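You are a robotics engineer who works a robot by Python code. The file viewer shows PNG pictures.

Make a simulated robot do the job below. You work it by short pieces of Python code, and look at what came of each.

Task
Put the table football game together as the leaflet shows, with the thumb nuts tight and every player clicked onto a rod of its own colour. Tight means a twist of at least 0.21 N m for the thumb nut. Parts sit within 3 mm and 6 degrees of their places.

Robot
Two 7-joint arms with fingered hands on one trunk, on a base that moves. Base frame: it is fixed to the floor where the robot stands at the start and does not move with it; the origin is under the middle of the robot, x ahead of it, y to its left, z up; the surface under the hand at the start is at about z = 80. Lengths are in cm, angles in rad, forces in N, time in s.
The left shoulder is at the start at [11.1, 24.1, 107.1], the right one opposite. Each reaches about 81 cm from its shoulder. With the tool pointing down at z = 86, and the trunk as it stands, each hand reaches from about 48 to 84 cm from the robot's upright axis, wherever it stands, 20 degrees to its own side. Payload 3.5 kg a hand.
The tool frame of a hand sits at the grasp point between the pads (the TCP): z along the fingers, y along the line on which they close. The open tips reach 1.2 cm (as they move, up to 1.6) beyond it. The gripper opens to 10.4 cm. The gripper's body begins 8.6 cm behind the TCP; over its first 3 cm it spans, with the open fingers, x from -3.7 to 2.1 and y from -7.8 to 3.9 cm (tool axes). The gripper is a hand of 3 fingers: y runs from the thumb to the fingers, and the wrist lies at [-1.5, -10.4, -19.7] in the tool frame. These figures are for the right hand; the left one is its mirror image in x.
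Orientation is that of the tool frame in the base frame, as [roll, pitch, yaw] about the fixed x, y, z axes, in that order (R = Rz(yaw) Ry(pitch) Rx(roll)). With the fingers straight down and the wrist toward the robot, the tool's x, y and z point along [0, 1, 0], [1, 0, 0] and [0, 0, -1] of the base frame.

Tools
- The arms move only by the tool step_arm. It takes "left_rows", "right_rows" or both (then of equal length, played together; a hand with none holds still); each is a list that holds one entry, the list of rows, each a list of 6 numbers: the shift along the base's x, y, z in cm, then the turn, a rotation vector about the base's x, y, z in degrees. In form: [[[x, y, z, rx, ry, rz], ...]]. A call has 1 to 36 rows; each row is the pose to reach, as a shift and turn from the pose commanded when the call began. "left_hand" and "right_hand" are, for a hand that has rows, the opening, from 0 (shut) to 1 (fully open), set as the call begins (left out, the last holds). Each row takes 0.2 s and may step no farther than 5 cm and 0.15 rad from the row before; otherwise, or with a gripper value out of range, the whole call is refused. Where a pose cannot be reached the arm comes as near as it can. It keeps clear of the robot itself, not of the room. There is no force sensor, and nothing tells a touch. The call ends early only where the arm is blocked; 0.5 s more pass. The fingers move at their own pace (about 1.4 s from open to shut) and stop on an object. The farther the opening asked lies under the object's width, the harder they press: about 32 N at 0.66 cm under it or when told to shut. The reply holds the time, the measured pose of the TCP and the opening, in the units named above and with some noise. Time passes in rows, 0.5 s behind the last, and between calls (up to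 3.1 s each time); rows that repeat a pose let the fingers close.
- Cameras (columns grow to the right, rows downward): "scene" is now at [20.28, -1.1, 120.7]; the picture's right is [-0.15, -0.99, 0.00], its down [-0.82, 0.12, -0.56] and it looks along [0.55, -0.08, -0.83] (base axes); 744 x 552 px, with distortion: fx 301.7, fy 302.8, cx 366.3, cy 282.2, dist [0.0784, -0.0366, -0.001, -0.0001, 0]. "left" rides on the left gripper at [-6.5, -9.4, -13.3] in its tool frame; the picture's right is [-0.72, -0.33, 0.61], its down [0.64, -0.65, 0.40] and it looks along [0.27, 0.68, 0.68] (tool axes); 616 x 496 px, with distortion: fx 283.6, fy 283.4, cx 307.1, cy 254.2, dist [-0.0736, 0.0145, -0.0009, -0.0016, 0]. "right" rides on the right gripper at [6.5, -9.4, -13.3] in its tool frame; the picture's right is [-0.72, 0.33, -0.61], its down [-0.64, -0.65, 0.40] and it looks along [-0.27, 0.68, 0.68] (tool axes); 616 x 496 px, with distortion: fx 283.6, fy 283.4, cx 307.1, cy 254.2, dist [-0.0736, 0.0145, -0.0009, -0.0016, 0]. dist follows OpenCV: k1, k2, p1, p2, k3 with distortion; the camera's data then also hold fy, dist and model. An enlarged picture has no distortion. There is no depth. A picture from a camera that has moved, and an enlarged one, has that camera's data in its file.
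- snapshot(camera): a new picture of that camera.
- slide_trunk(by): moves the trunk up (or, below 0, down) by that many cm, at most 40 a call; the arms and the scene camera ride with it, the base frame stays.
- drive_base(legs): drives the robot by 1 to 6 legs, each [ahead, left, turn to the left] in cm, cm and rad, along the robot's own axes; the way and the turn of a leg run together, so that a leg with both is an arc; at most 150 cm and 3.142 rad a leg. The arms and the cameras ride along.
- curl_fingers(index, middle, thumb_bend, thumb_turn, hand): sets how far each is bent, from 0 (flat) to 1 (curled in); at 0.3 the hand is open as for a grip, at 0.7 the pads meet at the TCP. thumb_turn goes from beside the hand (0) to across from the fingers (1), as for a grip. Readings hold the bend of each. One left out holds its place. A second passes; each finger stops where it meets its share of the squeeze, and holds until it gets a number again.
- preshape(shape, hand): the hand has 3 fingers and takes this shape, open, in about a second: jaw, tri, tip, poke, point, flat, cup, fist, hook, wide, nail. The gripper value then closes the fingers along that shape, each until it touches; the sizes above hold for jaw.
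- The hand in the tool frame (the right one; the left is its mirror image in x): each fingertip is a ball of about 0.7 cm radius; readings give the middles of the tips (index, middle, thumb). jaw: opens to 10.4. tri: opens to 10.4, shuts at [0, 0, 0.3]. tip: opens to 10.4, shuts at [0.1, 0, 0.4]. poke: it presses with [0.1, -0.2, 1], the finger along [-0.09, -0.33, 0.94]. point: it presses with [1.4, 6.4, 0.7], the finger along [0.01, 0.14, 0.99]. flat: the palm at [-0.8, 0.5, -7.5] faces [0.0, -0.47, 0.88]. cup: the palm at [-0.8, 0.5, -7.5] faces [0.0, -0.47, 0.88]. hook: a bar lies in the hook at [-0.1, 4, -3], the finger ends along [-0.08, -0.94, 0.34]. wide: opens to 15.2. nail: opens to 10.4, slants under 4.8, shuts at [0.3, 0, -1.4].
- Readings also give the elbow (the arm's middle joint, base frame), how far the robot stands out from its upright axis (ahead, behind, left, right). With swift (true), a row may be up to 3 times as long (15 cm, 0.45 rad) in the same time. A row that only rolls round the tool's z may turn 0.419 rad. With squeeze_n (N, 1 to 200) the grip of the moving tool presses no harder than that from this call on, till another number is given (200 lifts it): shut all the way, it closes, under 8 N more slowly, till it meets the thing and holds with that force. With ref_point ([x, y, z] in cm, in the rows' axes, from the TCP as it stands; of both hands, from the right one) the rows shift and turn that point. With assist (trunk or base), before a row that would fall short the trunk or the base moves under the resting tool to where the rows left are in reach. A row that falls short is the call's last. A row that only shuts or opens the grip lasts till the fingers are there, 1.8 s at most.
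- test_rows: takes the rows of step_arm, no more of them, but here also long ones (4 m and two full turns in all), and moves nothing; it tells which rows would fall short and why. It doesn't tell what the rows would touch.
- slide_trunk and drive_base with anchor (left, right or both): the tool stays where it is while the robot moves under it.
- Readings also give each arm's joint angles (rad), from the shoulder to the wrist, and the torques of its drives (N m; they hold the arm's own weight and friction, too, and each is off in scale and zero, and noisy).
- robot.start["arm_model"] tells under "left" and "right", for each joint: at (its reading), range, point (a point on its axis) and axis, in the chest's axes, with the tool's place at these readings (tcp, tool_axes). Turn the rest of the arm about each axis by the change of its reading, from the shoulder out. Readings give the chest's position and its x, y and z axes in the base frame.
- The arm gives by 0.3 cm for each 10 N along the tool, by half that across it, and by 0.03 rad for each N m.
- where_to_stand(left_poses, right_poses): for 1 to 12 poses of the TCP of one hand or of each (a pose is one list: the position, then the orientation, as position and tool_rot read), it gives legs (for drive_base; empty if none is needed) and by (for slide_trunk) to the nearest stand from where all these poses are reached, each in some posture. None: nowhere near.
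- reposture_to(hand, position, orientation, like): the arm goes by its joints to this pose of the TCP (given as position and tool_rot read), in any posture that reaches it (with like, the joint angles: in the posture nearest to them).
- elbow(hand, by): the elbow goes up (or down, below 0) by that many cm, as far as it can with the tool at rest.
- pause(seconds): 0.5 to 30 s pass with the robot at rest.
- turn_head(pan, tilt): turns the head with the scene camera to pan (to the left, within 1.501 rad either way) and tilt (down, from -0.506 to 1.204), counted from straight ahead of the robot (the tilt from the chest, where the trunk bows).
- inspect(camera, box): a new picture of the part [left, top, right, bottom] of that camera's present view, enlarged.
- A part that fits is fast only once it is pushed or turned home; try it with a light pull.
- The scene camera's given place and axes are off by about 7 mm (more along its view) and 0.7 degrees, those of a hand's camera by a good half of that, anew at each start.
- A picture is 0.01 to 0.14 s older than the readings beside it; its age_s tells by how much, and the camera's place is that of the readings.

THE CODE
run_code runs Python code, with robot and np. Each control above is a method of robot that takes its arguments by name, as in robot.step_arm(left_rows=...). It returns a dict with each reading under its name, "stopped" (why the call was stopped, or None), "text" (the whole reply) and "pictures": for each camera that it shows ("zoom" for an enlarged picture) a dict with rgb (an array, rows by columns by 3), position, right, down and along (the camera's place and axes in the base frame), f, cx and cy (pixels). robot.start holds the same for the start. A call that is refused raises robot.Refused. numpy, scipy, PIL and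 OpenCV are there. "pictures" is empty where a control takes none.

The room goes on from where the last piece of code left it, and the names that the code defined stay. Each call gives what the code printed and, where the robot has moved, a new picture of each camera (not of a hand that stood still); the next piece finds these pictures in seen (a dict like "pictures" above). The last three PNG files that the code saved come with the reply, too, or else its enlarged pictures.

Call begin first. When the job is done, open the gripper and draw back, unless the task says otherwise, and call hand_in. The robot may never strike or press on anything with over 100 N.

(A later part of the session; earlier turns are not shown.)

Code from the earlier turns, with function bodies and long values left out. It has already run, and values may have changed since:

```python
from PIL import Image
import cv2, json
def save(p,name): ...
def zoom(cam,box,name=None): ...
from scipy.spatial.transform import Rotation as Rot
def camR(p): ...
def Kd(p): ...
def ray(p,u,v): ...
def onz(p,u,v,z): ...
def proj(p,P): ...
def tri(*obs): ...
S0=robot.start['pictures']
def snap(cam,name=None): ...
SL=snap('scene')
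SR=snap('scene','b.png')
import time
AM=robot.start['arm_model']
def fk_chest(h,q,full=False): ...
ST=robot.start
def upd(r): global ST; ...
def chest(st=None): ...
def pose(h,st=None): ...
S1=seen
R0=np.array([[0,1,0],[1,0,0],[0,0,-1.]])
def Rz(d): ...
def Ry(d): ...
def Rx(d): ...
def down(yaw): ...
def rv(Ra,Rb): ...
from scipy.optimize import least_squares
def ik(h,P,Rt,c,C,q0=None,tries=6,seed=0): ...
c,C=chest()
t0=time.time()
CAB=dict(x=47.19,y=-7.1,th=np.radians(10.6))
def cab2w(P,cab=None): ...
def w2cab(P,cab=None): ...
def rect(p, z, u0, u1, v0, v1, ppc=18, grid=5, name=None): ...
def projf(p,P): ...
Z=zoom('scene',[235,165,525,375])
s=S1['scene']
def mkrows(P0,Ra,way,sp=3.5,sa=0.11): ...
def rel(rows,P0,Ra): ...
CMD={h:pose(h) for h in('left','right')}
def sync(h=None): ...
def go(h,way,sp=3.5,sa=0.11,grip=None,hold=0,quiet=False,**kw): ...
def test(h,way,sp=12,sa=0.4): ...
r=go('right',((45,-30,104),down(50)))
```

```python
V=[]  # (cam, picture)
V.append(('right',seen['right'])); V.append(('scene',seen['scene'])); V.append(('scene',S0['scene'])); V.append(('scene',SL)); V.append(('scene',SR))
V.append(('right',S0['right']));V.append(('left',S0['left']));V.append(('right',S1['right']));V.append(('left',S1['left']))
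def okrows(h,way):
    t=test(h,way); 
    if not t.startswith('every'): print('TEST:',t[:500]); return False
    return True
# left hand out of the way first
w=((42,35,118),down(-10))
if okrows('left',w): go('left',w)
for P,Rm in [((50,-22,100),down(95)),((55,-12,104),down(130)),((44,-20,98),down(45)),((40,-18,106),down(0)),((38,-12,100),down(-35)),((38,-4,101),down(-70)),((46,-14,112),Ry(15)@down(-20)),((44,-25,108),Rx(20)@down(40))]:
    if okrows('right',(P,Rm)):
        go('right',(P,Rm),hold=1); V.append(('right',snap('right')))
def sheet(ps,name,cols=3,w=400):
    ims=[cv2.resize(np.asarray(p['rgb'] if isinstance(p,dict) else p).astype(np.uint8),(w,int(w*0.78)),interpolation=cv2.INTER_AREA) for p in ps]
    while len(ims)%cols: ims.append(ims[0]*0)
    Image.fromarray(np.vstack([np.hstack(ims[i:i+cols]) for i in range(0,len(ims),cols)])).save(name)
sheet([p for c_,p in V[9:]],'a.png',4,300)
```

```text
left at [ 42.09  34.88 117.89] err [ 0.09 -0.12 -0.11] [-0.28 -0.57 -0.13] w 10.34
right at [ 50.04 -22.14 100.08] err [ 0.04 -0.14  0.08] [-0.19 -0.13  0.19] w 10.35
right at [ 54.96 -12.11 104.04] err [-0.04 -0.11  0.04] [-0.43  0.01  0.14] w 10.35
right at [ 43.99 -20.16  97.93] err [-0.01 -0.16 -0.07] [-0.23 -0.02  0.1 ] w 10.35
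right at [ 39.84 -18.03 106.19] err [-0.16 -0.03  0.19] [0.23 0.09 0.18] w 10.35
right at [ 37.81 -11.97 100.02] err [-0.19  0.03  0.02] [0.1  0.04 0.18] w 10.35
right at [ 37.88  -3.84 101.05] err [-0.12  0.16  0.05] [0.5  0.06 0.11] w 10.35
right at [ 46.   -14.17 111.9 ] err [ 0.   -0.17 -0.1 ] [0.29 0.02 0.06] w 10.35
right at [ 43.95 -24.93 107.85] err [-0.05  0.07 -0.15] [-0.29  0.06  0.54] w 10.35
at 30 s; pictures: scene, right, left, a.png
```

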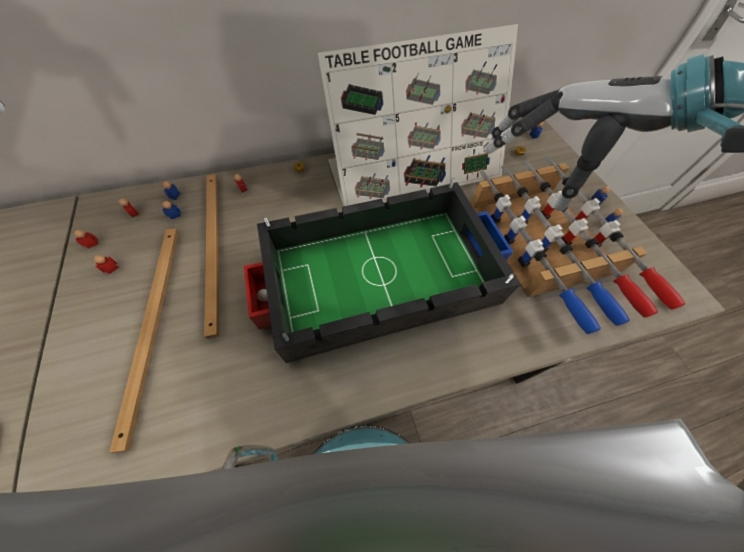

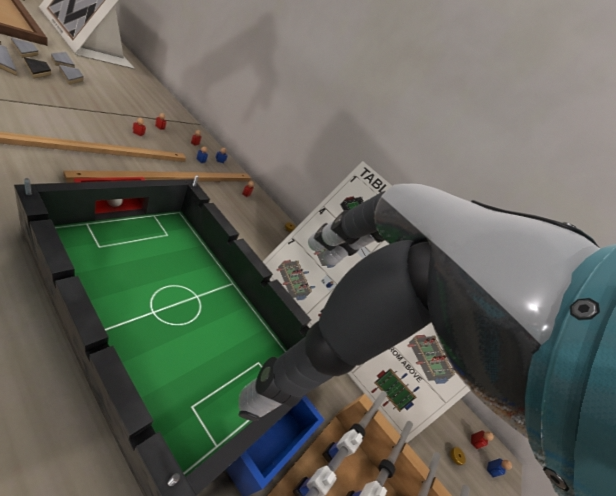

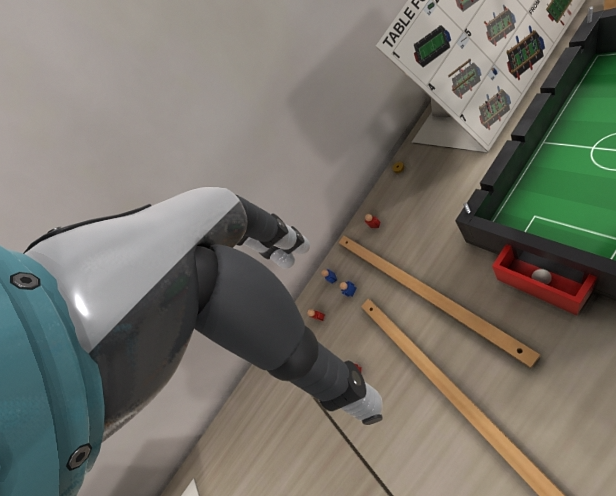

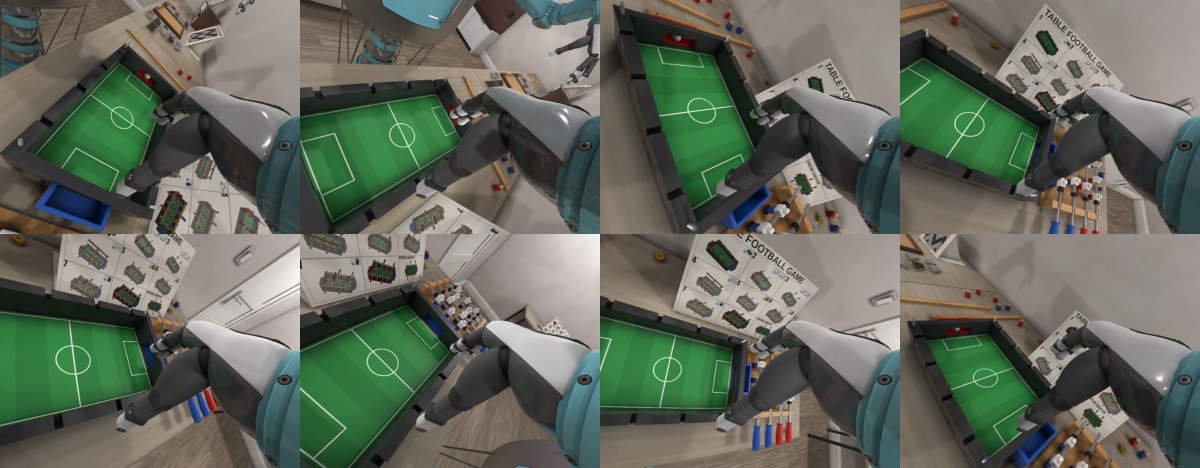

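```python
w=((44,-42,108),down(30))
if okrows('right',w): go('right',w)
n0=len(V)
for P,Rm in [((42,10,104),down(-30)),((46,8,99),down(-70)),((50,4,103),down(-110)),((40,4,106),down(10)),((38,0,100),down(40)),((46,2,112),Ry(15)@down(20)),((44,12,108),Rx(-20)@down(-40))]:
    if okrows('left',(P,Rm)):
        go('left',(P,Rm),hold=1); V.append(('left',snap('left')))
go('left',((42,35,112),down(-20)))
for pan,tilt in[(0.4,1.0),(-0.6,1.1),(-0.1,0.7),(-0.15,1.0)]:
    upd(robot.turn_head(pan=pan,tilt=tilt)); V.append(('scene',snap('scene')))
sheet([p for c_,p in V[n0:]],'a.png',4,300)
```

```text
right at [ 43.81 -42.16 108.02] err [-0.19 -0.16  0.02] [0.02 0.19 0.21] w 10.35
left at [ 42.13  10.01 104.11] err [0.13 0.01 0.11] [-0.05 -0.08 -0.01] w 10.34
left at [46.09  8.02 98.87] err [ 0.09  0.02 -0.13] [-0.59 -0.15  0.05] w 10.34
left at [ 49.89   4.02 103.02] err [-0.11  0.02  0.02] [-0.35  0.31  0.06] w 10.34
left at [ 40.06   3.83 105.96] err [ 0.06 -0.17 -0.04] [-0.13 -0.58  0.15] w 10.34
left at [38.07 -0.08 99.85] err [ 0.07 -0.08 -0.15] [ 0.13 -0.24  0.23] w 10.34
left at [ 46.09   2.   112.07] err [0.09 0.   0.07] [ 0.22 -0.23 -0.08] w 10.34
left at [ 43.96  12.1  107.92] err [-0.04  0.1  -0.08] [ 0.01 -0.51 -0.29] w 10.34
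left at [ 42.15  35.04 112.06] err [0.15 0.04 0.06] [-0.22 -0.44 -0.27] w 10.34
at 55 s; pictures: scene, right, left, a.png
```

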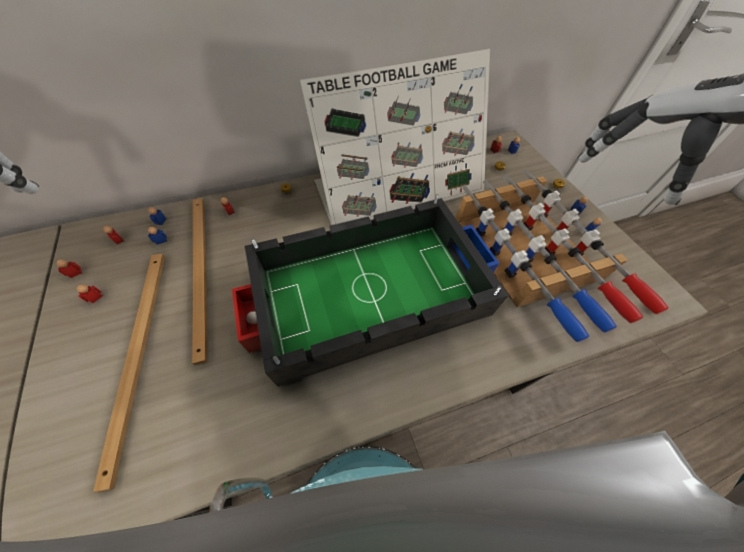

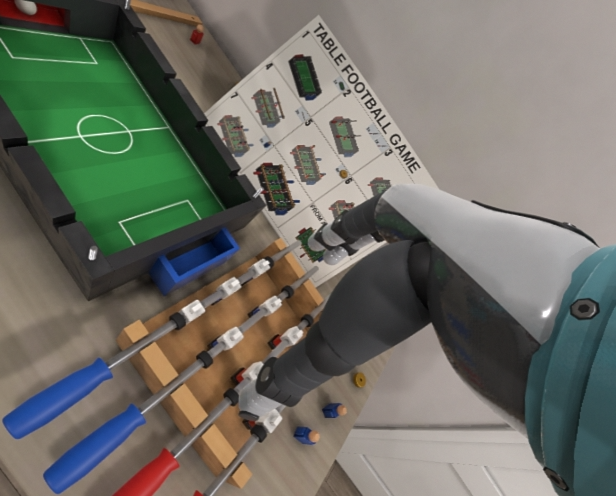

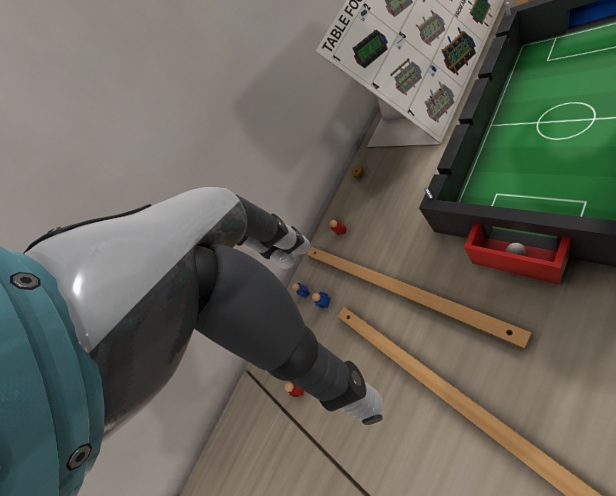

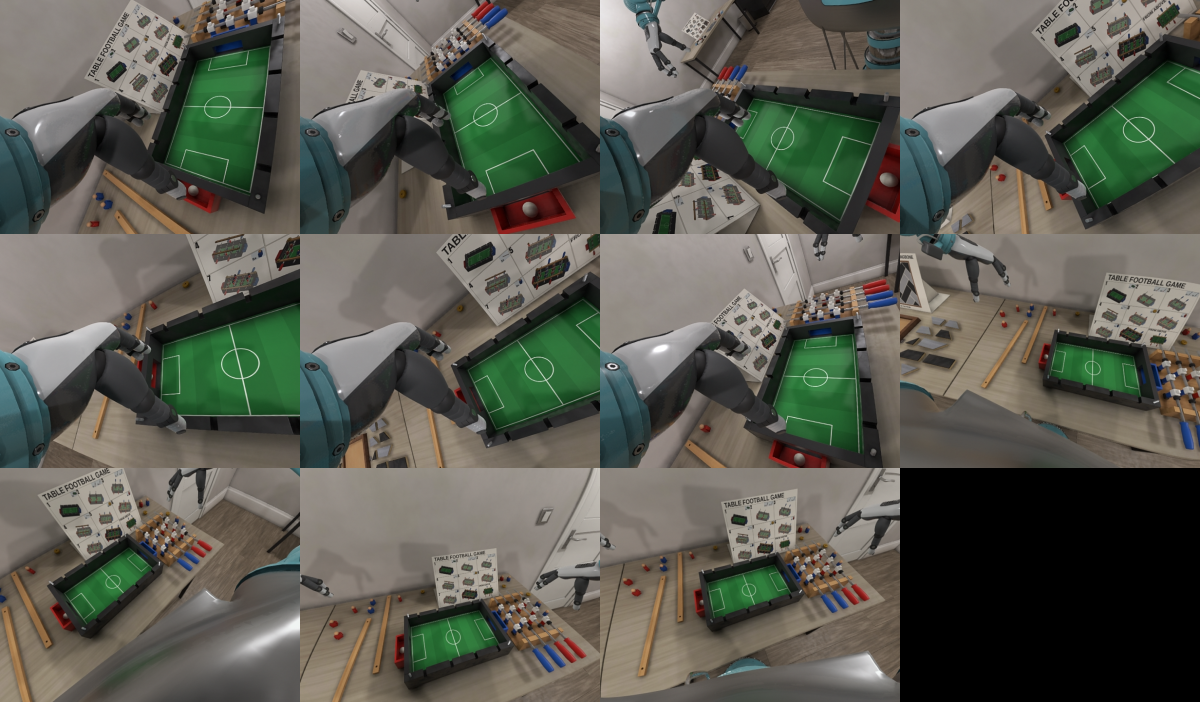

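```python
from scipy.ndimage import map_coordinates
DEL={k:np.zeros(6) for k in('scene','left','right')}
def corr(p,cam,d=None):
    d=DEL[cam] if d is None else d
    Rc=camR(p); U,_,Vt=np.linalg.svd(Rc); Rc=U@Vt
    q=dict(p); q['position']=np.array(p['position'])+Rc@d[:3]
    Rn=Rc@Rot.from_rotvec(d[3:]).as_matrix()
    q['right'],q['down'],q['along']=Rn.T; q['cam']=cam
    return q
PIT=dict(z=80.87,a=20.0,b=10.9,r=3.6,bv=14.4,bu=5.65)
def pitch_samples(pit):
    a,b,r,bv,bu=[pit[k] for k in('a','b','r','bv','bu')]
    S=[] # u,v,nu,nv,type,sign
    for s in(1,-1):
        for v in np.arange(-19,19.1,.5):
            if abs(v)>.9:S.append((s*b,v,1,0,0,s))
        for u in np.arange(-10,10.1,.5):
            if abs(abs(u)-bu)>.8:S.append((u,s*a,0,1,1,s))
        for u in np.arange(-4.75,4.8,.5):S.append((u,s*bv,0,1,2,s))
        for s2 in(1,-1):
            for v in np.arange(15.25,19.3,.5):S.append((s*bu,s2*v,1,0,3,s))
    for u in np.arange(-10,10.1,.5):
        if abs(abs(u)-r)>.7:S.append((u,0,0,1,4,0))
    for t in np.arange(0,2*np.pi,.12):
        if abs(np.sin(t))>.3:S.append((r*np.cos(t),r*np.sin(t),np.cos(t),np.sin(t),5,0))
    return np.array(S)
def detect_pitch(q,cab,pit,wid=0.5):
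    S=pitch_samples(pit); ts=np.arange(-wid-.3,wid+.3001,.025)
    P=np.zeros((len(S),len(ts),3));P[...,0]=S[:,0,None]+S[:,2,None]*ts;P[...,1]=S[:,1,None]+S[:,3,None]*ts;P[...,2]=pit['z']
    uv=projf(q,cab2w(P.reshape(-1,3),cab)).reshape(len(S),len(ts),2)
    im=np.asarray(q['rgb']).astype(float);H,W=im.shape[:2]
    ok=(uv[...,0].min(1)>2)&(uv[...,0].max(1)<W-3)&(uv[...,1].min(1)>2)&(uv[...,1].max(1)<H-3)
    col=np.stack([map_coordinates(im[...,k],[uv[...,1],uv[...,0]],order=1) for k in range(3)],-1)
    out=[]
    for i in np.where(ok)[0]:
        lum=col[i].mean(1); j=12+np.argmax(lum[12:-12])
        ppc=np.linalg.norm(uv[i,-1]-uv[i,0])/(ts[-1]-ts[0])
        if ppc<3.5: continue
        l,r_=col[i,j-12],col[i,j+12]
        g=lambda c:c[1]>1.25*c[0] and c[1]>1.15*c[2]
        if not(g(l) and g(r_)):continue
        bg=np.linspace(lum[j-12],lum[j+12],25); w=lum[j-12:j+13]-bg
        if w.max()<20 or w.max()<.45*bg.mean():continue
        w=np.clip(w-.3*w.max(),0,None)
        out.append(np.r_[(uv[i,j-12:j+13]*w[:,None]).sum(0)/w.sum(),S[i,4],S[i,5],ppc])
    out=np.array(out).reshape(-1,5)
    if len(out)==0:return None
    K,d=Kd(q); xy=cv2.undistortPointsIter(out[:,None,:2].copy(),K,d,None,None,(3,50,1e-9))[:,0]
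    return np.c_[xy,out[:,2:]]
def pitch_res(q,D,cab,pit):
    w=np.c_[D[:,:2],np.ones(len(D))]@camR(q).T;o=np.array(q['position'])
    X=w2cab(o+w*((pit['z']-o[2])/w[:,2])[:,None],cab);t,s=D[:,2],D[:,3]
    return np.select([t==0,t==1,t==2,t==3,t==4,t==5],[X[:,0]-s*pit['b'],X[:,1]-s*pit['a'],X[:,1]-s*pit['bv'],X[:,0]-s*pit['bu'],X[:,1],np.hypot(X[:,0],X[:,1])-pit['r']])
def unpack(x):
    return dict(x=x[0],y=x[1],th=x[2]),dict(zip(('z','a','b','r','bv','bu'),x[3:9])),dict(scene=x[9:15],left=x[15:21],right=x[21:27])
CAB=dict(x=47.15,y=-6.9,th=np.radians(10.1))
x=np.r_[CAB['x'],CAB['y'],CAB['th'],[PIT[k] for k in('z','a','b','r','bv','bu')],np.zeros(18)]
for wid in(1.0,.5,.3):
    cab,pit,dl=unpack(x)
    Ds=[detect_pitch(corr(p,c_,dl[c_]),cab,pit,wid) for c_,p in V]
    def f(x):
        cab,pit,dl=unpack(x)
        return np.concatenate([pitch_res(corr(p,c_,dl[c_]),D,cab,pit) for (c_,p),D in zip(V,Ds) if D is not None]+[x[9:]*np.tile([.02]*3+[1]*3,3)])
    x=least_squares(f,x,loss='soft_l1',f_scale=.05).x
cab,pit,dl=unpack(x);print(cab,np.degrees(cab['th']),pit)
for k in dl:print(k,dl[k][:3],np.degrees(dl[k][3:]))
for (c_,p),D in zip(V,Ds):
    if D is not None:
        e=pitch_res(corr(p,c_,dl[c_]),D,cab,pit);print(c_,len(e),'%.3f'%np.sqrt((e**2).mean()),end=' | ')
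```

```text
{'x': np.float64(47.15663670686193), 'y': np.float64(-6.869004876745625), 'th': np.float64(0.18079605124773995)} 10.35885068912644 {'z': np.float64(81.87009904149517), 'a': np.float64(19.723847593665784), 'b': np.float64(10.795144181454226), 'r': np.float64(3.5447457160795586), 'bv': np.float64(14.243996838841042), 'bu': np.float64(5.569778254693116)}
scene [-0.27 -0.39  0.02] [ 0.1   0.3  -0.32]
left [-0.35 -0.15 -0.44] [-0.07 -0.17  0.17]
right [ 0.27  0.02 -0.34] [-0.45  0.05 -0.14]
right 251 0.107 | scene 216 0.059 | scene 271 0.036 | scene 280 0.052 | scene 282 0.047 | right 148 0.069 | left 201 0.146 | right 162 0.025 | left 251 0.028 | right 244 0.105 | right 322 0.123 | right 252 0.135 | right 250 0.058 | right 263 0.028 | right 285 0.030 | right 287 0.048 | right 256 0.045 | left 299 0.039 | left 280 0.050 | left 244 0.052 | left 259 0.064 | left 210 0.053 | left 304 0.080 | left 284 0.091 | scene 257 0.059 | scene 241 0.040 | scene 224 0.054 | scene 205 0.048 |
at 55 s; pictures: none, as the robot has not moved
```

```python
CAB,PIT,DEL=unpack(x); XCAL=x.copy()
def wcorr(q,d):
    q=dict(q);Rn=Rot.from_rotvec(d[3:]).as_matrix()@camR(q);q['position']=np.array(q['position'])+d[:3];q['right'],q['down'],q['along']=Rn.T;return q
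for (c_,p),D in zip(V,Ds):
    q=corr(p,c_)
    s_=least_squares(lambda d:pitch_res(wcorr(q,d),D,CAB,PIT),np.zeros(6),loss='soft_l1',f_scale=.02)
    e=pitch_res(wcorr(q,s_.x),D,CAB,PIT)
    # apparent shift of pitch centre
    Pc=cab2w([0,0,PIT['z']]);sh=s_.x[:3]+np.cross(s_.x[3:],Pc-q['position'])
    print(c_,p['position'],'%.3f'%np.sqrt((e**2).mean()),s_.x[:3],np.degrees(s_.x[3:]),'at pitch',sh,p['age_s'])
```

```text
right [ 34.08 -33.07 117.16] 0.036 [ 0.01 -0.17  0.02] [ 0.08 -0.12  0.01] at pitch [ 0.08 -0.12  0.09] 0.04
scene [ 13.25  -0.72 135.52] 0.044 [-0.04 -0.03  0.06] [ 0.05  0.   -0.09] at pitch [-0.06 -0.04  0.05] 0.039
scene [ 20.28  -1.1  120.7 ] 0.032 [-0.07 -0.13  0.02] [ 0.17 -0.05  0.04] at pitch [-0.03 -0.    0.03] 0.047
scene [ 19.22   4.37 120.94] 0.029 [ 0.03 -0.05 -0.05] [ 0.11 -0.06  0.01] at pitch [ 0.07  0.03 -0.04] 0.041
scene [ 18.75  -4.99 120.94] 0.022 [-0.08 -0.1   0.02] [ 0.17 -0.03  0.04] at pitch [-0.05  0.03  0.03] 0.037
right [ 34.98 -28.96 125.58] 0.014 [-0.16  0.32 -0.11] [-0.3  -0.17 -0.06] at pitch [-0.01  0.07 -0.19] 0.048
left [ 41.87   2.74 128.34] 0.017 [0.01 0.24 0.03] [-0.46  0.16 -0.11] at pitch [-0.14 -0.15  0.09] 0.053
right [ 34.92 -28.8  140.4 ] 0.019 [-0.14  0.32  0.05] [-0.3  -0.1  -0.05] at pitch [-0.01  0.01 -0.04] 0.044
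left [ 41.83   2.7  143.3 ] 0.019 [0.21 0.25 0.08] [-0.2   0.19 -0.09] at pitch [-0.01  0.03  0.1 ] 0.05
right [ 44.27 -32.18 113.51] 0.023 [-0.01 -0.04 -0.18] [ 0.05 -0.13 -0.03] at pitch [ 0.08 -0.01 -0.16] 0.024
right [ 56.19 -23.29 117.41] 0.026 [ 0.04 -0.19 -0.14] [0.1  0.16 0.05] at pitch [-0.07 -0.13 -0.09] 0.05
right [ 32.79 -22.12 111.23] 0.028 [-0.07 -0.04 -0.01] [ 0.12 -0.26  0.05] at pitch [0.05 0.04 0.09] 0.038
right [ 30.58 -11.62 119.51] 0.022 [-0.13 -0.09 -0.12] [ 0.06 -0.14  0.1 ] at pitch [-0.04 -0.02 -0.07] 0.046
right [ 33.91  -1.29 113.33] 0.022 [-0.04 -0.   -0.04] [-0.05 -0.06  0.04] at pitch [-0.01 -0.02 -0.02] 0.056
right [ 40.76   7.16 114.46] 0.020 [ 0.02 -0.01  0.05] [0.03 0.   0.01] at pitch [0.02 0.01 0.04] 0.049
right [ 42.96  -4.8  126.66] 0.020 [-0.05 -0.13 -0.11] [ 0.1  -0.09  0.18] at pitch [ 0.03 -0.04 -0.1 ] 0.04
right [ 32.62 -30.55 119.97] 0.039 [-0.05  0.04 -0.14] [ 0.01 -0.18  0.06] at pitch [ 0.04  0.06 -0.08] 0.047
left [ 30.54   9.24 117.3 ] 0.024 [0.22 0.13 0.09] [-0.08  0.29 -0.11] at pitch [0.   0.05 0.03] 0.038
left [ 36.74  14.87 112.07] 0.023 [0.2  0.03 0.14] [ 0.06  0.42 -0.01] at pitch [-0.03  0.06  0.04] 0.031
left [ 47.14  15.35 116.15] 0.025 [ 0.24 -0.23  0.09] [ 0.34  0.37 -0.08] at pitch [-0.02 -0.03 -0.05] 0.024
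left [ 31.82  -3.99 119.16] 0.018 [0.05 0.15 0.04] [-0.26  0.15 -0.05] at pitch [-0.05 -0.04  0.01] 0.023
left [ 34.91 -11.12 113.12] 0.021 [-0.11  0.31  0.14] [-0.45 -0.09 -0.09] at pitch [-0.05  0.04  0.13] 0.051
left [ 42.98  -7.46 126.38] 0.018 [0.1  0.26 0.15] [-0.22  0.13  0.14] at pitch [-0.01  0.1   0.14] 0.045
left [ 32.46  17.75 119.84] 0.035 [0.28 0.1  0.11] [-0.08  0.22 -0.11] at pitch [0.08 0.02 0.08] 0.051
scene [ 13.01   2.87 136.02] 0.049 [-0.09 -0.43  0.09] [ 0.36 -0.06  0.1 ] at pitch [-0.01 -0.03  0.06] 0.046
scene [ 11.71  -3.78 135.33] 0.031 [-0.04 -0.14  0.09] [0.13 0.04 0.01] at pitch [-0.07 -0.02  0.06] 0.043
scene [ 15.27  -0.9  138.54] 0.041 [-0.22 -0.34 -0.05] [ 0.32 -0.21  0.08] at pitch [-0.01  0.02  0.03] 0.035
scene [ 13.51  -1.11 136.02] 0.041 [-0.14 -0.31 -0.02] [ 0.28 -0.13  0.04] at pitch [-0.02 -0.03  0.03] 0.03
at 55 s; pictures: none, as the robot has not moved
```

```python
from scipy.sparse import lil_matrix
cams=['scene','left','right']
def applyK(D,k):
    D=D.copy(); r2=(D[:,:2]**2).sum(1,keepdims=True)
    D[:,:2]=D[:,:2]*(1+k[0]+k[3]*r2)+k[1:3]; return D
def f2(y,sp,sr,useK):
    cab,pit,dl=unpack(y[:27]);Ks=dict(zip(cams,y[27:39].reshape(3,4)));pv=y[39:].reshape(-1,6);out=[]
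    for (c_,p),D,d in zip(V,Ds,pv):
        out.append(pitch_res(wcorr(corr(p,c_,dl[c_]),d),applyK(D,Ks[c_]),cab,pit)/0.02*0.3)
    out.append((pv/np.array([sp]*3+[sr]*3)).ravel());out.append(y[27:39]/(0.02 if useK else 1e-6));out.append(y[9:27]/np.tile([.6]*3+[.012]*3,3))
    return np.concatenate(out)
nres=sum(len(D) for D in Ds);N=39+6*len(V)
Sp=lil_matrix((nres+6*len(V)+12+18,N));Sp[:,:39]=1;k=0
for i,D in enumerate(Ds):Sp[k:k+len(D),39+6*i:45+6*i]=1;k+=len(D)
for i in range(6*len(V)):Sp[k+i,39+i]=1
def gn(f,y,Sp=None,it=6,args=()):
    from scipy.optimize._numdiff import approx_derivative,group_columns
    g=group_columns(Sp) if Sp is not None else None
    for i in range(it):
        e=f(y,*args);J=approx_derivative(lambda z:f(z,*args),y,method='2-point',abs_step=1e-6,sparsity=(Sp,g) if Sp is not None else None)
        J=J.toarray() if Sp is not None else J
        w=1/np.sqrt(1+(e/1.5)**2)**.5
        y=y-np.linalg.lstsq(J*w[:,None],e*w,rcond=None)[0]
    return y,J
for useK in(0,1):
    y,J=gn(f2,np.r_[XCAL,np.zeros(12+6*len(V))],Sp,5,(0.06,0.0015,useK))
    e=f2(y,.06,.0015,useK);cab,pit,dl=unpack(y[:27]);sd=np.sqrt(np.diag(np.linalg.inv(J.T@J)))
    print('rms cm',np.sqrt((e[:nres]**2).mean())/15,{k:round(float(v),3) for k,v in {**cab,**pit}.items()},sd[:9])
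    for k in dl:print(k,dl[k][:3],np.degrees(dl[k][3:]))
    print(y[27:39].reshape(3,4)*100);pv=y[39:].reshape(-1,6);print('pv sd',pv[:,:3].std(0),np.degrees(pv[:,3:].std(0)))
```

```text
rms cm 0.02839836253523637 {'x': 47.137, 'y': -6.845, 'th': 0.18, 'z': 81.798, 'a': 19.705, 'b': 10.774, 'r': 3.54, 'bv': 14.228, 'bu': 5.56} [0.02 0.02 0.   0.11 0.02 0.01 0.   0.01 0.01]
scene [-0.15 -0.33  0.08] [ 0.09  0.18 -0.21]
left [-0.55 -0.08 -0.27] [-0.07  0.18  0.1 ]
right [ 0.12  0.11 -0.22] [-0.39  0.11 -0.14]
[[-0.  0. -0. -0.]
 [ 0.  0.  0. -0.]
 [ 0.  0.  0.  0.]]
pv sd [0.03 0.05 0.05] [0.04 0.05 0.04]
rms cm 0.027799481075977468 {'x': 47.141, 'y': -6.852, 'th': 0.18, 'z': 81.801, 'a': 19.691, 'b': 10.761, 'r': 3.536, 'bv': 14.216, 'bu': 5.554} [0.02 0.02 0.   0.11 0.02 0.01 0.   0.02 0.01]
scene [-0.26 -0.35  0.06] [ 0.02  0.17 -0.2 ]
left [-0.56 -0.1  -0.39] [0.01 0.09 0.13]
right [ 0.05  0.09 -0.07] [-0.34  0.07 -0.11]
[[-0.14  0.24 -0.09 -0.1 ]
 [-0.17  0.24  0.15 -0.12]
 [ 0.21  0.21  0.16  0.09]]
pv sd [0.02 0.05 0.06] [0.04 0.04 0.04]
at 55 s; pictures: none, as the robot has not moved
```

```python
y,J=gn(f2,np.r_[XCAL,np.zeros(12+6*len(V))],Sp,5,(0.06,0.0015,0))
e=f2(y,.06,.0015,0)[:nres]/15;DD=np.vstack(Ds)
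vi=np.concatenate([np.full(len(D),i) for i,D in enumerate(Ds)])
for t in range(6):
    for s_ in(-1,0,1):
        m=(DD[:,2]==t)&(DD[:,3]==s_)
        if m.any():print(t,s_,m.sum(),'%.3f %.3f'%(e[m].mean(),e[m].std()))
import matplotlib;matplotlib.use('Agg');import matplotlib.pyplot as plt
cab,pit,dl=unpack(y[:27]);pv=y[39:].reshape(-1,6);Xs=[]
for (c_,p),D,d in zip(V,Ds,pv):
    q=wcorr(corr(p,c_,dl[c_]),d);w=np.c_[D[:,:2],np.ones(len(D))]@camR(q).T;o=q['position']
    Xs.append(w2cab(o+w*((pit['z']-o[2])/w[:,2])[:,None],cab))
Xs=np.vstack(Xs)
fig,ax=plt.subplots(2,3,figsize=(11,6))
for t,a_ in enumerate(ax.ravel()):
    m=DD[:,2]==t;a_.scatter(Xs[m,1] if t in(0,3) else (Xs[m,0] if t<5 else np.arctan2(Xs[m,1],Xs[m,0])),e[m],c=DD[m,3],s=3,cmap='coolwarm' if t<4 else None);a_.set_ylim(-.15,.15)
plt.savefig('a.png',dpi=80)
```

```text
0 -1 640 0.000 0.013
0 1 1599 0.000 0.031
1 -1 479 -0.005 0.024
1 1 571 -0.004 0.025
2 -1 484 -0.013 0.023
2 1 454 -0.014 0.019
3 -1 411 0.001 0.021
3 1 393 0.001 0.029
4 0 888 0.038 0.017
5 0 1109 0.000 0.026
Traceback (most recent call last):
  File "code17", line 9, in <module>
    import matplotlib;matplotlib.use('Agg');import matplotlib.pyplot as plt
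    ^^^^^^^^^^^^^^^^^
ModuleNotFoundError: No module named 'matplotlib'
at 55 s; pictures: none, as the robot has not moved
```

```python
CAB,PIT,DEL=unpack(y[:27]);PV=y[39:].reshape(-1,6).copy()
VQ=[wcorr(corr(p,c_),d) for (c_,p),d in zip(V,PV)]
print(CAB,PIT)
def crop(q,P,half=2.5,out=300,marks=None,lines=None):
    # virtual pinhole view from q centred on P, world-up
    P=np.array(P,float);o=np.array(q['position']);a=P-o;dist=np.linalg.norm(a);a/=dist
    up=np.array([0,0,1.]) if abs(a[2])<.97 else cab2w([1,0,0])-cab2w([0,0,0])
    r_=np.cross(a,up);r_/=np.linalg.norm(r_);d_=np.cross(a,r_)
    f=out/2*dist/half
    xx,yy=np.meshgrid((np.arange(out)-(out-1)/2)/f,(np.arange(out)-(out-1)/2)/f)
    W=o+a+xx.reshape(-1,1)*r_+yy.reshape(-1,1)*d_
    uv=projf(q,W).astype(np.float32).reshape(out,out,2)
    im=cv2.remap(np.asarray(q['rgb']).astype(np.uint8),uv[...,0],uv[...,1],cv2.INTER_CUBIC)
    n=dict(rgb=im,position=o,right=r_,down=d_,along=a,f=f,cx=(out-1)/2,cy=(out-1)/2)
    return n
def draw(q,marks=None,lines=None,gain=1.0,col=(0,255,255),txt=None):
    im=np.asarray(q['rgb']).astype(float)
    im=np.ascontiguousarray(np.clip(255*(im/255)**(1/gain),0,255).astype(np.uint8))
    if marks is not None:
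        for u,v in projf(q,np.array(marks,float).reshape(-1,3)):
            if abs(u)<5000 and abs(v)<5000:cv2.drawMarker(im,(int(round(u)),int(round(v))),(255,0,255),cv2.MARKER_CROSS,9,1)
    for L_ in (lines or []):
        uv=projf(q,np.array(L_,float))
        if np.abs(uv).max()<8000:cv2.polylines(im,[np.round(uv*16).astype(np.int32)],False,col,1,cv2.LINE_AA,4)
    if txt:cv2.putText(im,txt,(4,14),0,.5,(255,255,0),1)
    return im
def tile(ims,name,cols=None):
    cols=cols or len(ims);ims=list(ims)
    H=max(i.shape[0] for i in ims);W=max(i.shape[1] for i in ims)
    ims=[np.pad(i,((0,H-i.shape[0]),(0,W-i.shape[1]),(0,0))) for i in ims]
    while len(ims)%cols: ims.append(ims[0]*0)
    Image.fromarray(np.vstack([np.hstack(ims[i:i+cols]) for i in range(0,len(ims),cols)])).save(name)
CS={}
for nm,(su,sv) in dict(NR=(-1,-1),FL=(1,1)).items():
    P=cab2w([su*12.2,sv*19.5,89.8]);cs=[]
    for i,q in enumerate(VQ):
        uv=projf(q,P)[0];H,W=q['rgb'].shape[:2]
        if 15<uv[0]<W-15 and 15<uv[1]<H-15: cs.append((np.linalg.norm(q['position']-P),i))
    cs=sorted(cs)[:8]
    CS[nm]=[crop(VQ[i],P,3,260) for _,i in cs]
    tile([draw(c_,[P],gain=1.6,txt=str(i)) for c_,(_,i) in zip(CS[nm],cs)],nm+'.png',4)
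```

```text
{'x': np.float64(47.13739999773972), 'y': np.float64(-6.845440628820854), 'th': np.float64(0.18017313451438255)} {'z': np.float64(81.79808294609953), 'a': np.float64(19.705112386217394), 'b': np.float64(10.774190950804325), 'r': np.float64(3.5396839368884954), 'bv': np.float64(14.227775797726276), 'bu': np.float64(5.560223620244593)}
at 55 s; pictures: NR.png, FL.png
```

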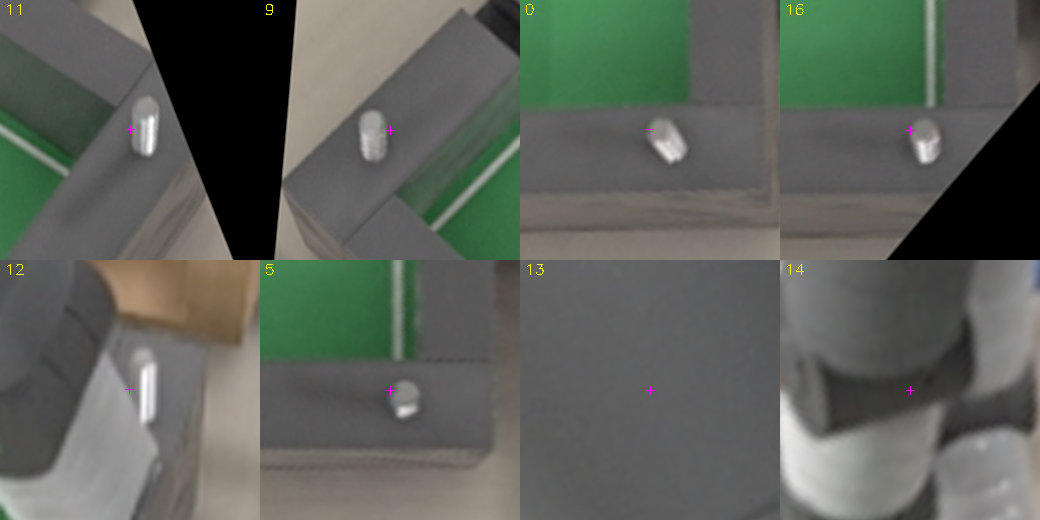

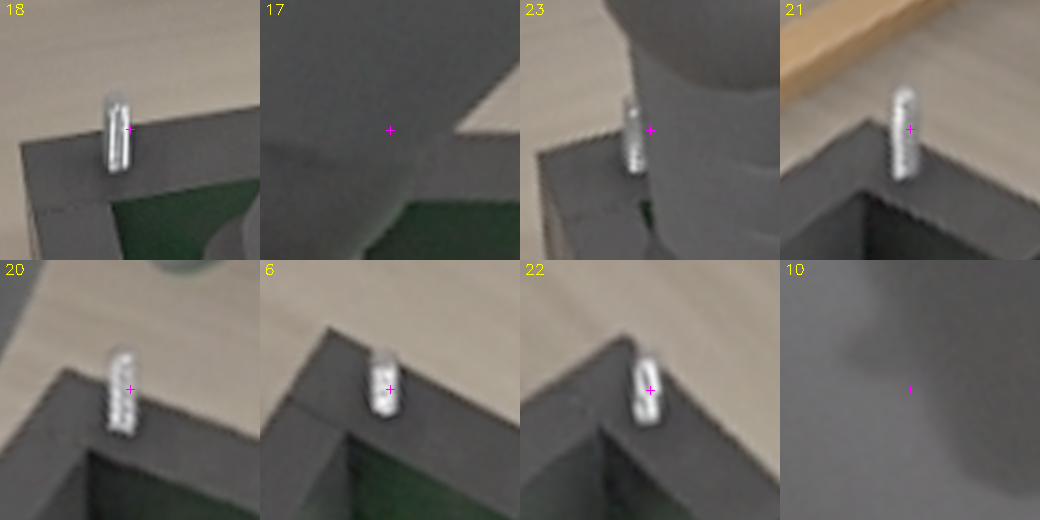

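```python
def ttri(cs,pts,cols=4,sz=260):
    ob=[(cs[int(v//sz)*cols+int(u//sz)],u%sz,v%sz) for u,v in pts]
    X,e=tri(*ob);return w2cab(X),e
print('NR top',ttri(CS['NR'],[(146,107),(373,121),(664,130),(924,130),(144,357),(405,392)]))
print('NR base',ttri(CS['NR'],[(144,146),(373,151),(675,151),(928,152),(405,407)]))
print('FL top',ttri(CS['FL'],[(117,101),(634,102),(905,93),(123,353),(384,358),(646,359)]))
print('FL base',ttri(CS['FL'],[(119,164),(636,167),(903,172),(122,428),(384,406),(648,416)]))
print('FL corner',ttri(CS['FL'],[(20,144),(537,154),(870,118),(64,367),(328,326),(625,332)]))
print('FL inner corner',ttri(CS['FL'],[(111,202),(639,201),(863,189),(88,448),(347,432),(600,428)]))
print('NR corner',ttri(CS['NR'],[(283,183),(763,191),(492,449)]))
def reg(q,cab=None,wids=(.5,.3),sp=.07,sr=.0015,verbose=False):
    cab=cab or CAB;d=np.zeros(6)
    for wid in wids:
        D=detect_pitch(wcorr(q,d),cab,PIT,wid)
        if D is None or len(D)<25: 
            if verbose:print('no pitch')
            return d
        off=np.where(D[:,2]==4,.038,0)
        d=least_squares(lambda d:np.r_[(pitch_res(wcorr(q,d),D,cab,PIT)-off)*15,d/np.array([sp]*3+[sr]*3)],d,loss='soft_l1',f_scale=1.5).x
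    if verbose:print('reg',q.get('cam'),len(D),'%.3f'%pitch_res(wcorr(q,d),D,cab,PIT).std(),d[:3],np.degrees(d[3:]))
    return d
WD={}
def view(cam,doreg=True,verbose=False):
    q=corr(snap(cam),cam);d=reg(q,verbose=verbose) if doreg else np.zeros(6)
    WD[cam]=(d,wcorr(q,d));return WD[cam][1]
def zat(cam,P,half,out=None):
    d,q=WD[cam];P=np.array(P,float);uv=projf(q,P)[0]
    dist=np.linalg.norm(P-q['position']);a=(P-q['position'])/dist
    e1=np.cross(a,q['down']);e1/=np.linalg.norm(e1);e2=np.cross(a,e1)
    ring=projf(q,[P+half*1.15*(np.cos(t)*e1+np.sin(t)*e2) for t in np.arange(0,6.28,.4)])
    H,W=q['rgb'].shape[:2]
    box=[max(0,ring[:,0].min()),max(0,ring[:,1].min()),min(W,ring[:,0].max()),min(H,ring[:,1].max())]
    z=wcorr(corr(zoom(cam,box),cam),d)
    return crop(z,P,half,out) if out else z
qs=view('scene',verbose=True);qr=view('right',verbose=True)
```

```text
NR top (array([-12.4 , -19.87,  90.72]), [0.01, 0.06, 0.09, 0.01, 0.03, 0.05])
NR base (array([-12.43, -19.86,  88.22]), [0.04, 0.02, 0.02, 0.01, 0.02])
FL top (array([12.41, 19.78, 90.64]), [0.03, 0.04, 0.05, 0.02, 0.08, 0.08])
FL base (array([12.33, 19.75, 88.32]), [0.05, 0.05, 0.06, 0.03, 0.02, 0.05])
FL corner (array([13.51, 21.95, 88.29]), [0.01, 0.05, 0.05, 0.03, 0.05, 0.01])
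FL inner corner (array([11.26, 20.12, 88.4 ]), [0.02, 0.06, 0.07, 0.02, 0.05, 0.05])
NR corner (array([-13.45, -21.96,  88.14]), [0.03, 0.03, 0.01])
reg scene 209 0.042 [-0.01 -0.01 -0.03] [ 0.01 -0.02 -0.01]
reg right 232 0.031 [ 0.04 -0.06  0.07] [-0.03 -0.03 -0.09]
at 55 s; pictures: none, as the robot has not moved
```

```python
ZT=88.25;SU,SV=12.38,19.82
def cw(u,v,z): return cab2w([u,v,z])
z1=zat('scene',cw(0,0,ZT),27)
a=rect(z1,ZT,-15,15,-23,23,ppc=24,grid=5)
Image.fromarray((255*(a/255)**(1/1.6)).astype(np.uint8)).save('a.png')
ims=[]
for cam,P in[('right',cw(-12.4,-15,87.8)),('right',cw(12.4,-15,87.8)),('right',cw(-12.4,-5,87.8)),('scene',cw(-12.4,5,87.8)),('scene',cw(12.4,5,87.8)),('scene',cw(12.4,15,87.8))]:
    c_=zat(cam,P,2.2,330);u,v,_=w2cab(P)
    L_=[[cw(u+du,v+dv,ZT+dz) for dv,dz in[(-1.5,0),(-.5,0),(-.5,-1),(.5,-1),(.5,0),(1.5,0)]] for du in(-1.12,1.12)]
    ims.append(draw(c_,lines=L_,gain=2))
tile(ims,'b.png',3)
RK1=zat('scene',(53,-48,87),22);RK2=zat('right',(50,-45,87),20);save(RK2,'c.png')
```

```text
at 55 s; pictures: a.png, b.png, c.png
```

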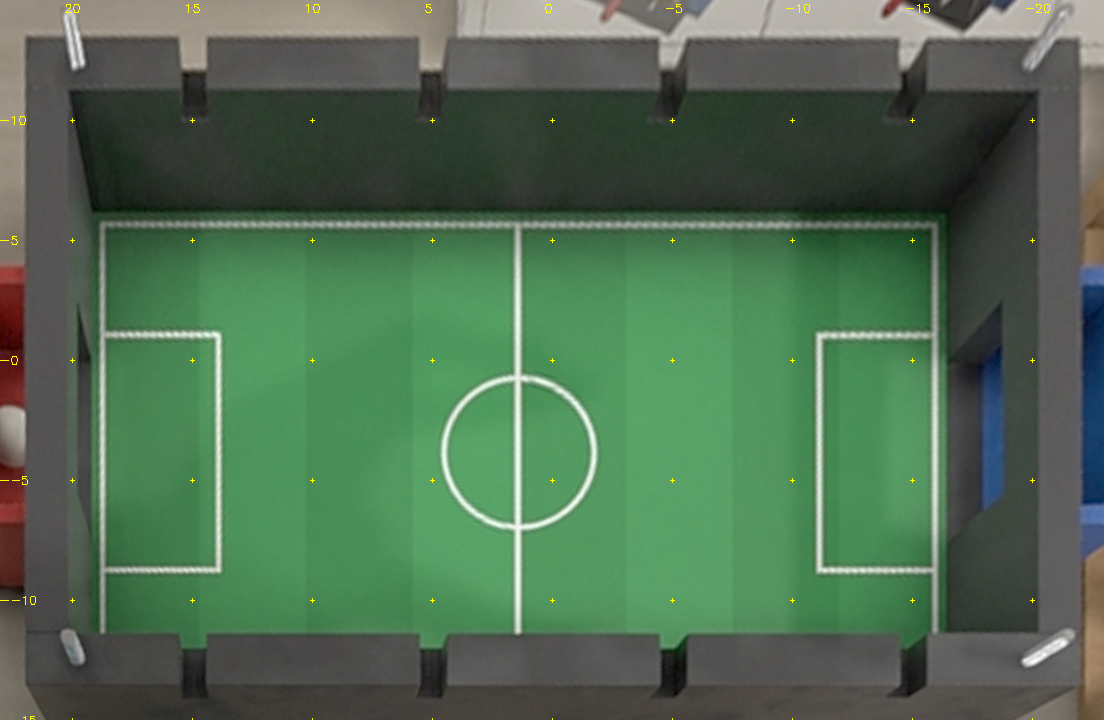

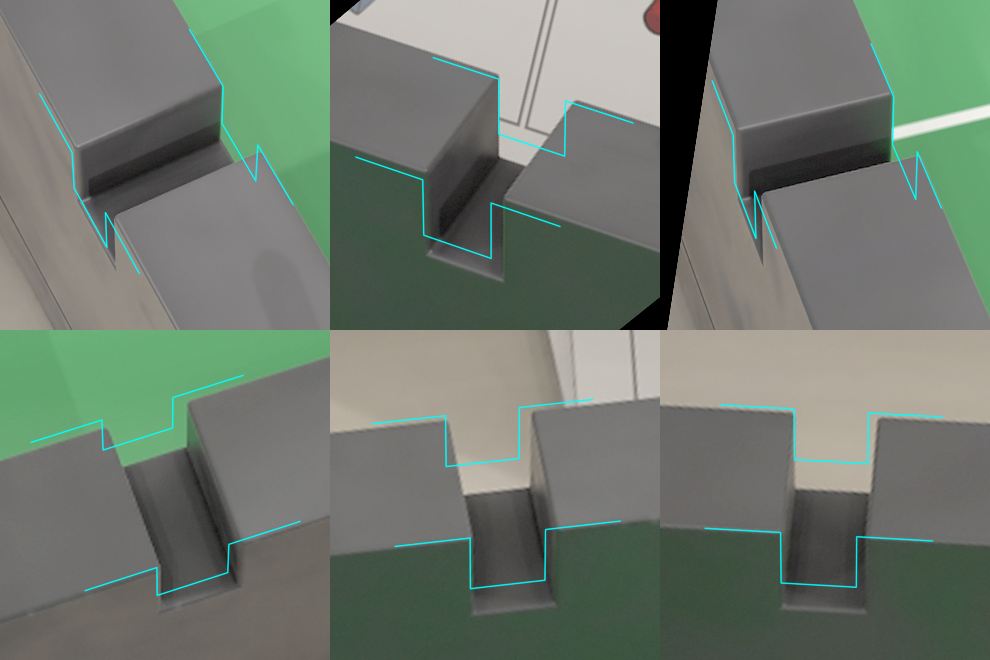

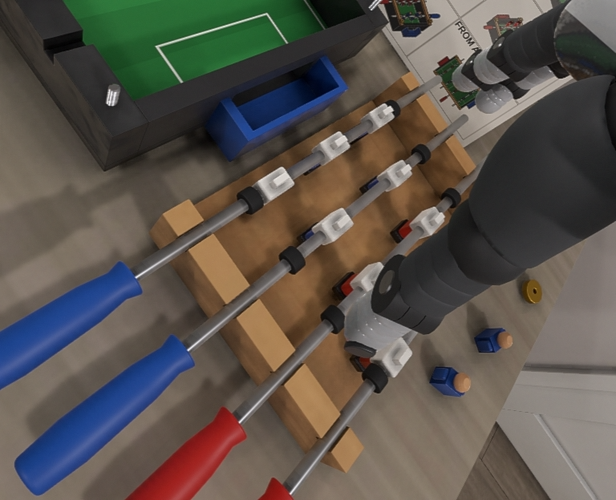

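```python
RKV=[RK1,RK2]
TH=np.degrees(CAB['th'])
for P,Rm in [((56,-56,103),down(70)),((46,-56,104),down(0)),((45,-42,103),down(-60))]:
    if okrows('right',(P,Rm)):
        go('right',(P,Rm),hold=1); view('right',verbose=True); RKV.append(zat('right',(52,-47,87),19))
ims=[rect(q,87.3,-25,25,-60,-24,ppc=13) for q in RKV]
tile(ims[:2],'a.png');tile(ims[2:],'b.png')
```

```text
TEST: right hand would fall short: row 2 (row 2: the arm is stretched; short by 4.3 cm and 0.157 rad; no clear posture reaches the last pose from here; it does with the base 7.1 cm ahead and -7.1 to the left; it does with the tool turned by [-0.471, -0.227, 0.0] rad about the base axes; with assist the robot looks for a place from which the rows are in reach)
right fingertips at the last pose, as now bent (base frame): [[57.4, -50.4, 102.6], [59.0, -50.8, 102.5], [54.0, -61.6, 102.8]]
right at [ 45.91 -56.03 104.04] err [-0.09 -0.03  0.04] [0.11 0.09 0.18] w 10.35
no pitch
right at [ 44.92 -42.05 103.04] err [-0.08 -0.05  0.04] [ 0.27 -0.17  0.2 ] w 10.35
no pitch
at 59 s; pictures: scene, right, a.png, b.png
```

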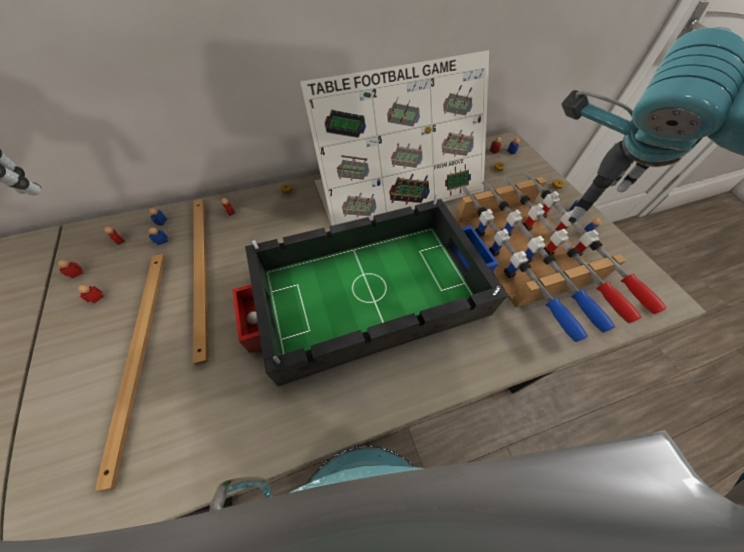

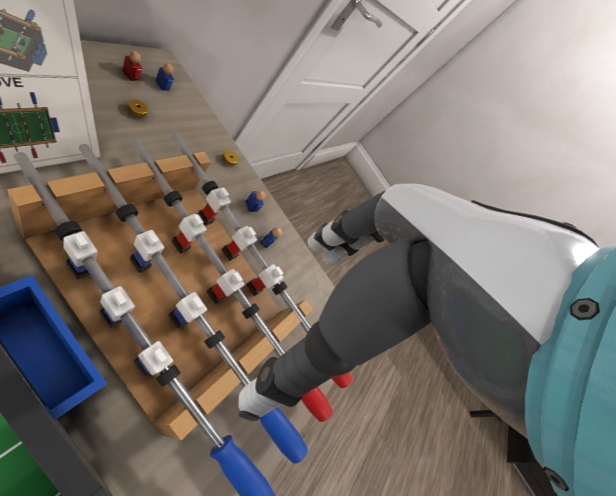

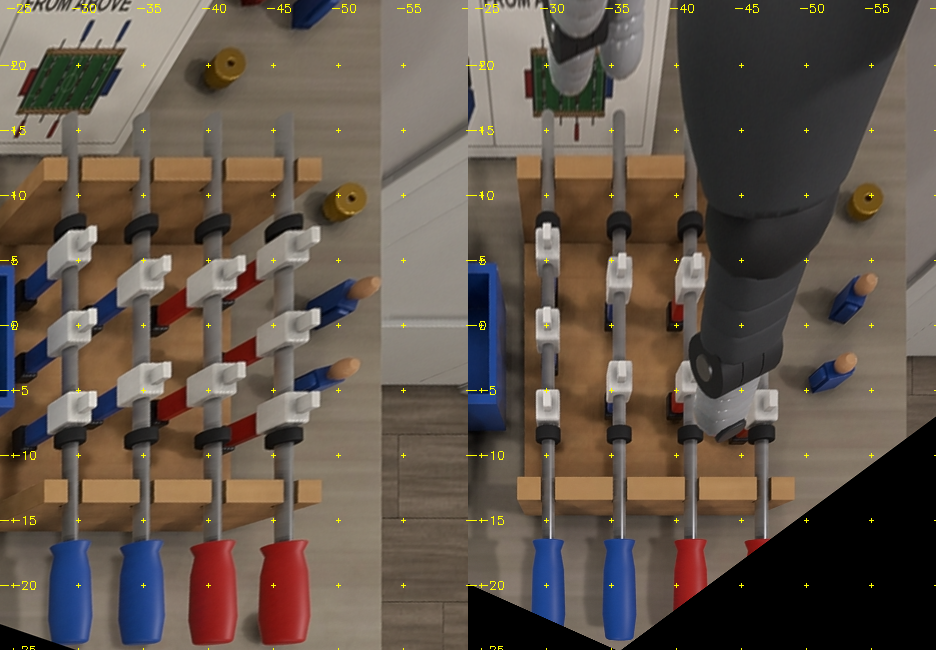

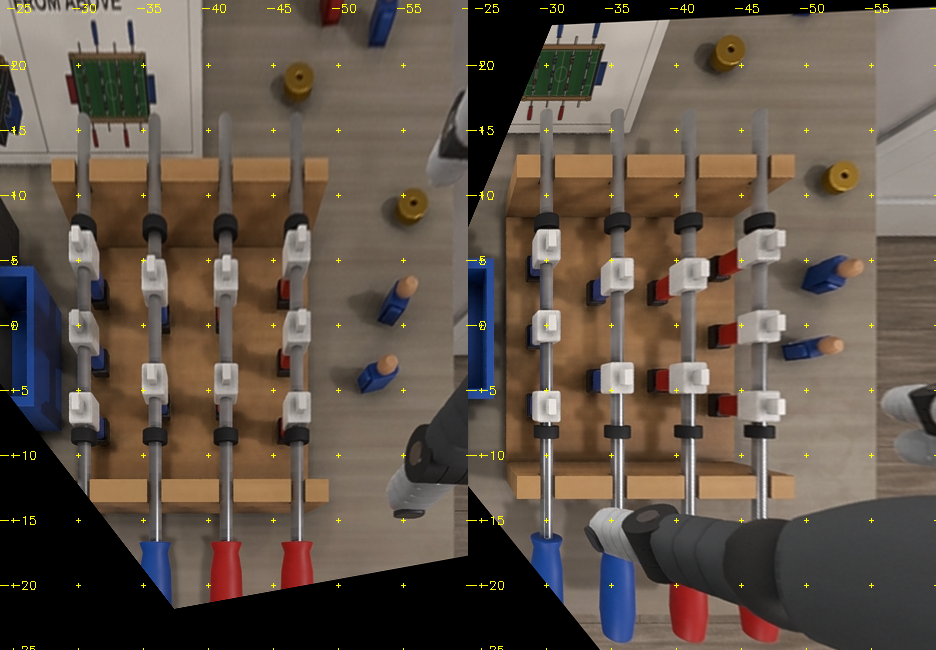

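```python
def rectP(q,O,e1,e2,W,H,ppc):
    xx,yy=np.meshgrid((np.arange(int(W*ppc))+.5)/ppc,(np.arange(int(H*ppc))+.5)/ppc)
    P=O+xx.reshape(-1,1)*e1+yy.reshape(-1,1)*e2
    uv=projf(q,P).astype(np.float32).reshape(*xx.shape,2)
    return cv2.remap(np.asarray(q['rgb']).astype(np.uint8),uv[...,0],uv[...,1],cv2.INTER_LINEAR),uv
U_=cw(1,0,0)-cw(0,0,0);V_=cw(0,1,0)-cw(0,0,0);Z_=np.array([0,0,1.])
O=cw(35,4,108);e2=-(U_*15+Z_*24.6);e2/=np.linalg.norm(e2)
sift=cv2.SIFT_create();F=[]
for i in(1,2,5,6,7,8,12,15,20):
    im,uv=rectP(VQ[i],O,-V_,e2,46,34,14);g=cv2.cvtColor(im,cv2.COLOR_RGB2GRAY);k,d=sift.detectAndCompute(g,None);F.append((i,k,d,uv))
pts=[]
for a in range(len(F)):
    for b in range(a+1,len(F)):
        if np.linalg.norm(VQ[F[a][0]]['position']-VQ[F[b][0]]['position'])<18:continue
        for m,n in cv2.BFMatcher().knnMatch(F[a][2],F[b][2],2):
            if m.distance<.7*n.distance:
                ob=[]
                for f_,j in((F[a],m.queryIdx),(F[b],m.trainIdx)):
                    x_,y_=f_[1][j].pt;ob.append((VQ[f_[0]],*[map_coordinates(f_[3][...,t],[[y_],[x_]],order=1)[0] for t in(0,1)]))
                X,e=tri(*ob)
                if max(e)<.1:pts.append(w2cab(X))
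pts=np.array(pts);pts=pts[(pts[:,0]>17)&(pts[:,0]<40)&(pts[:,2]>82)]
A=np.c_[np.ones(len(pts)),pts[:,1],pts[:,2]-87.3]
s_=least_squares(lambda c:A@c-pts[:,0],[24,0,.5],loss='cauchy',f_scale=.1);print(len(pts),s_.x,np.median(np.abs(s_.fun)))
LEAF=s_.x
cs=[crop(q,cw(-.2,-38.4,86.4),11,520) for q in (RKV[0],RKV[2],RKV[3],RKV[1])]
tile([draw(c_) for c_ in cs],'a.png',2)
```

```text
5045 [23.53  0.    0.58] 0.08074150333705177
at 59 s; pictures: a.png
```

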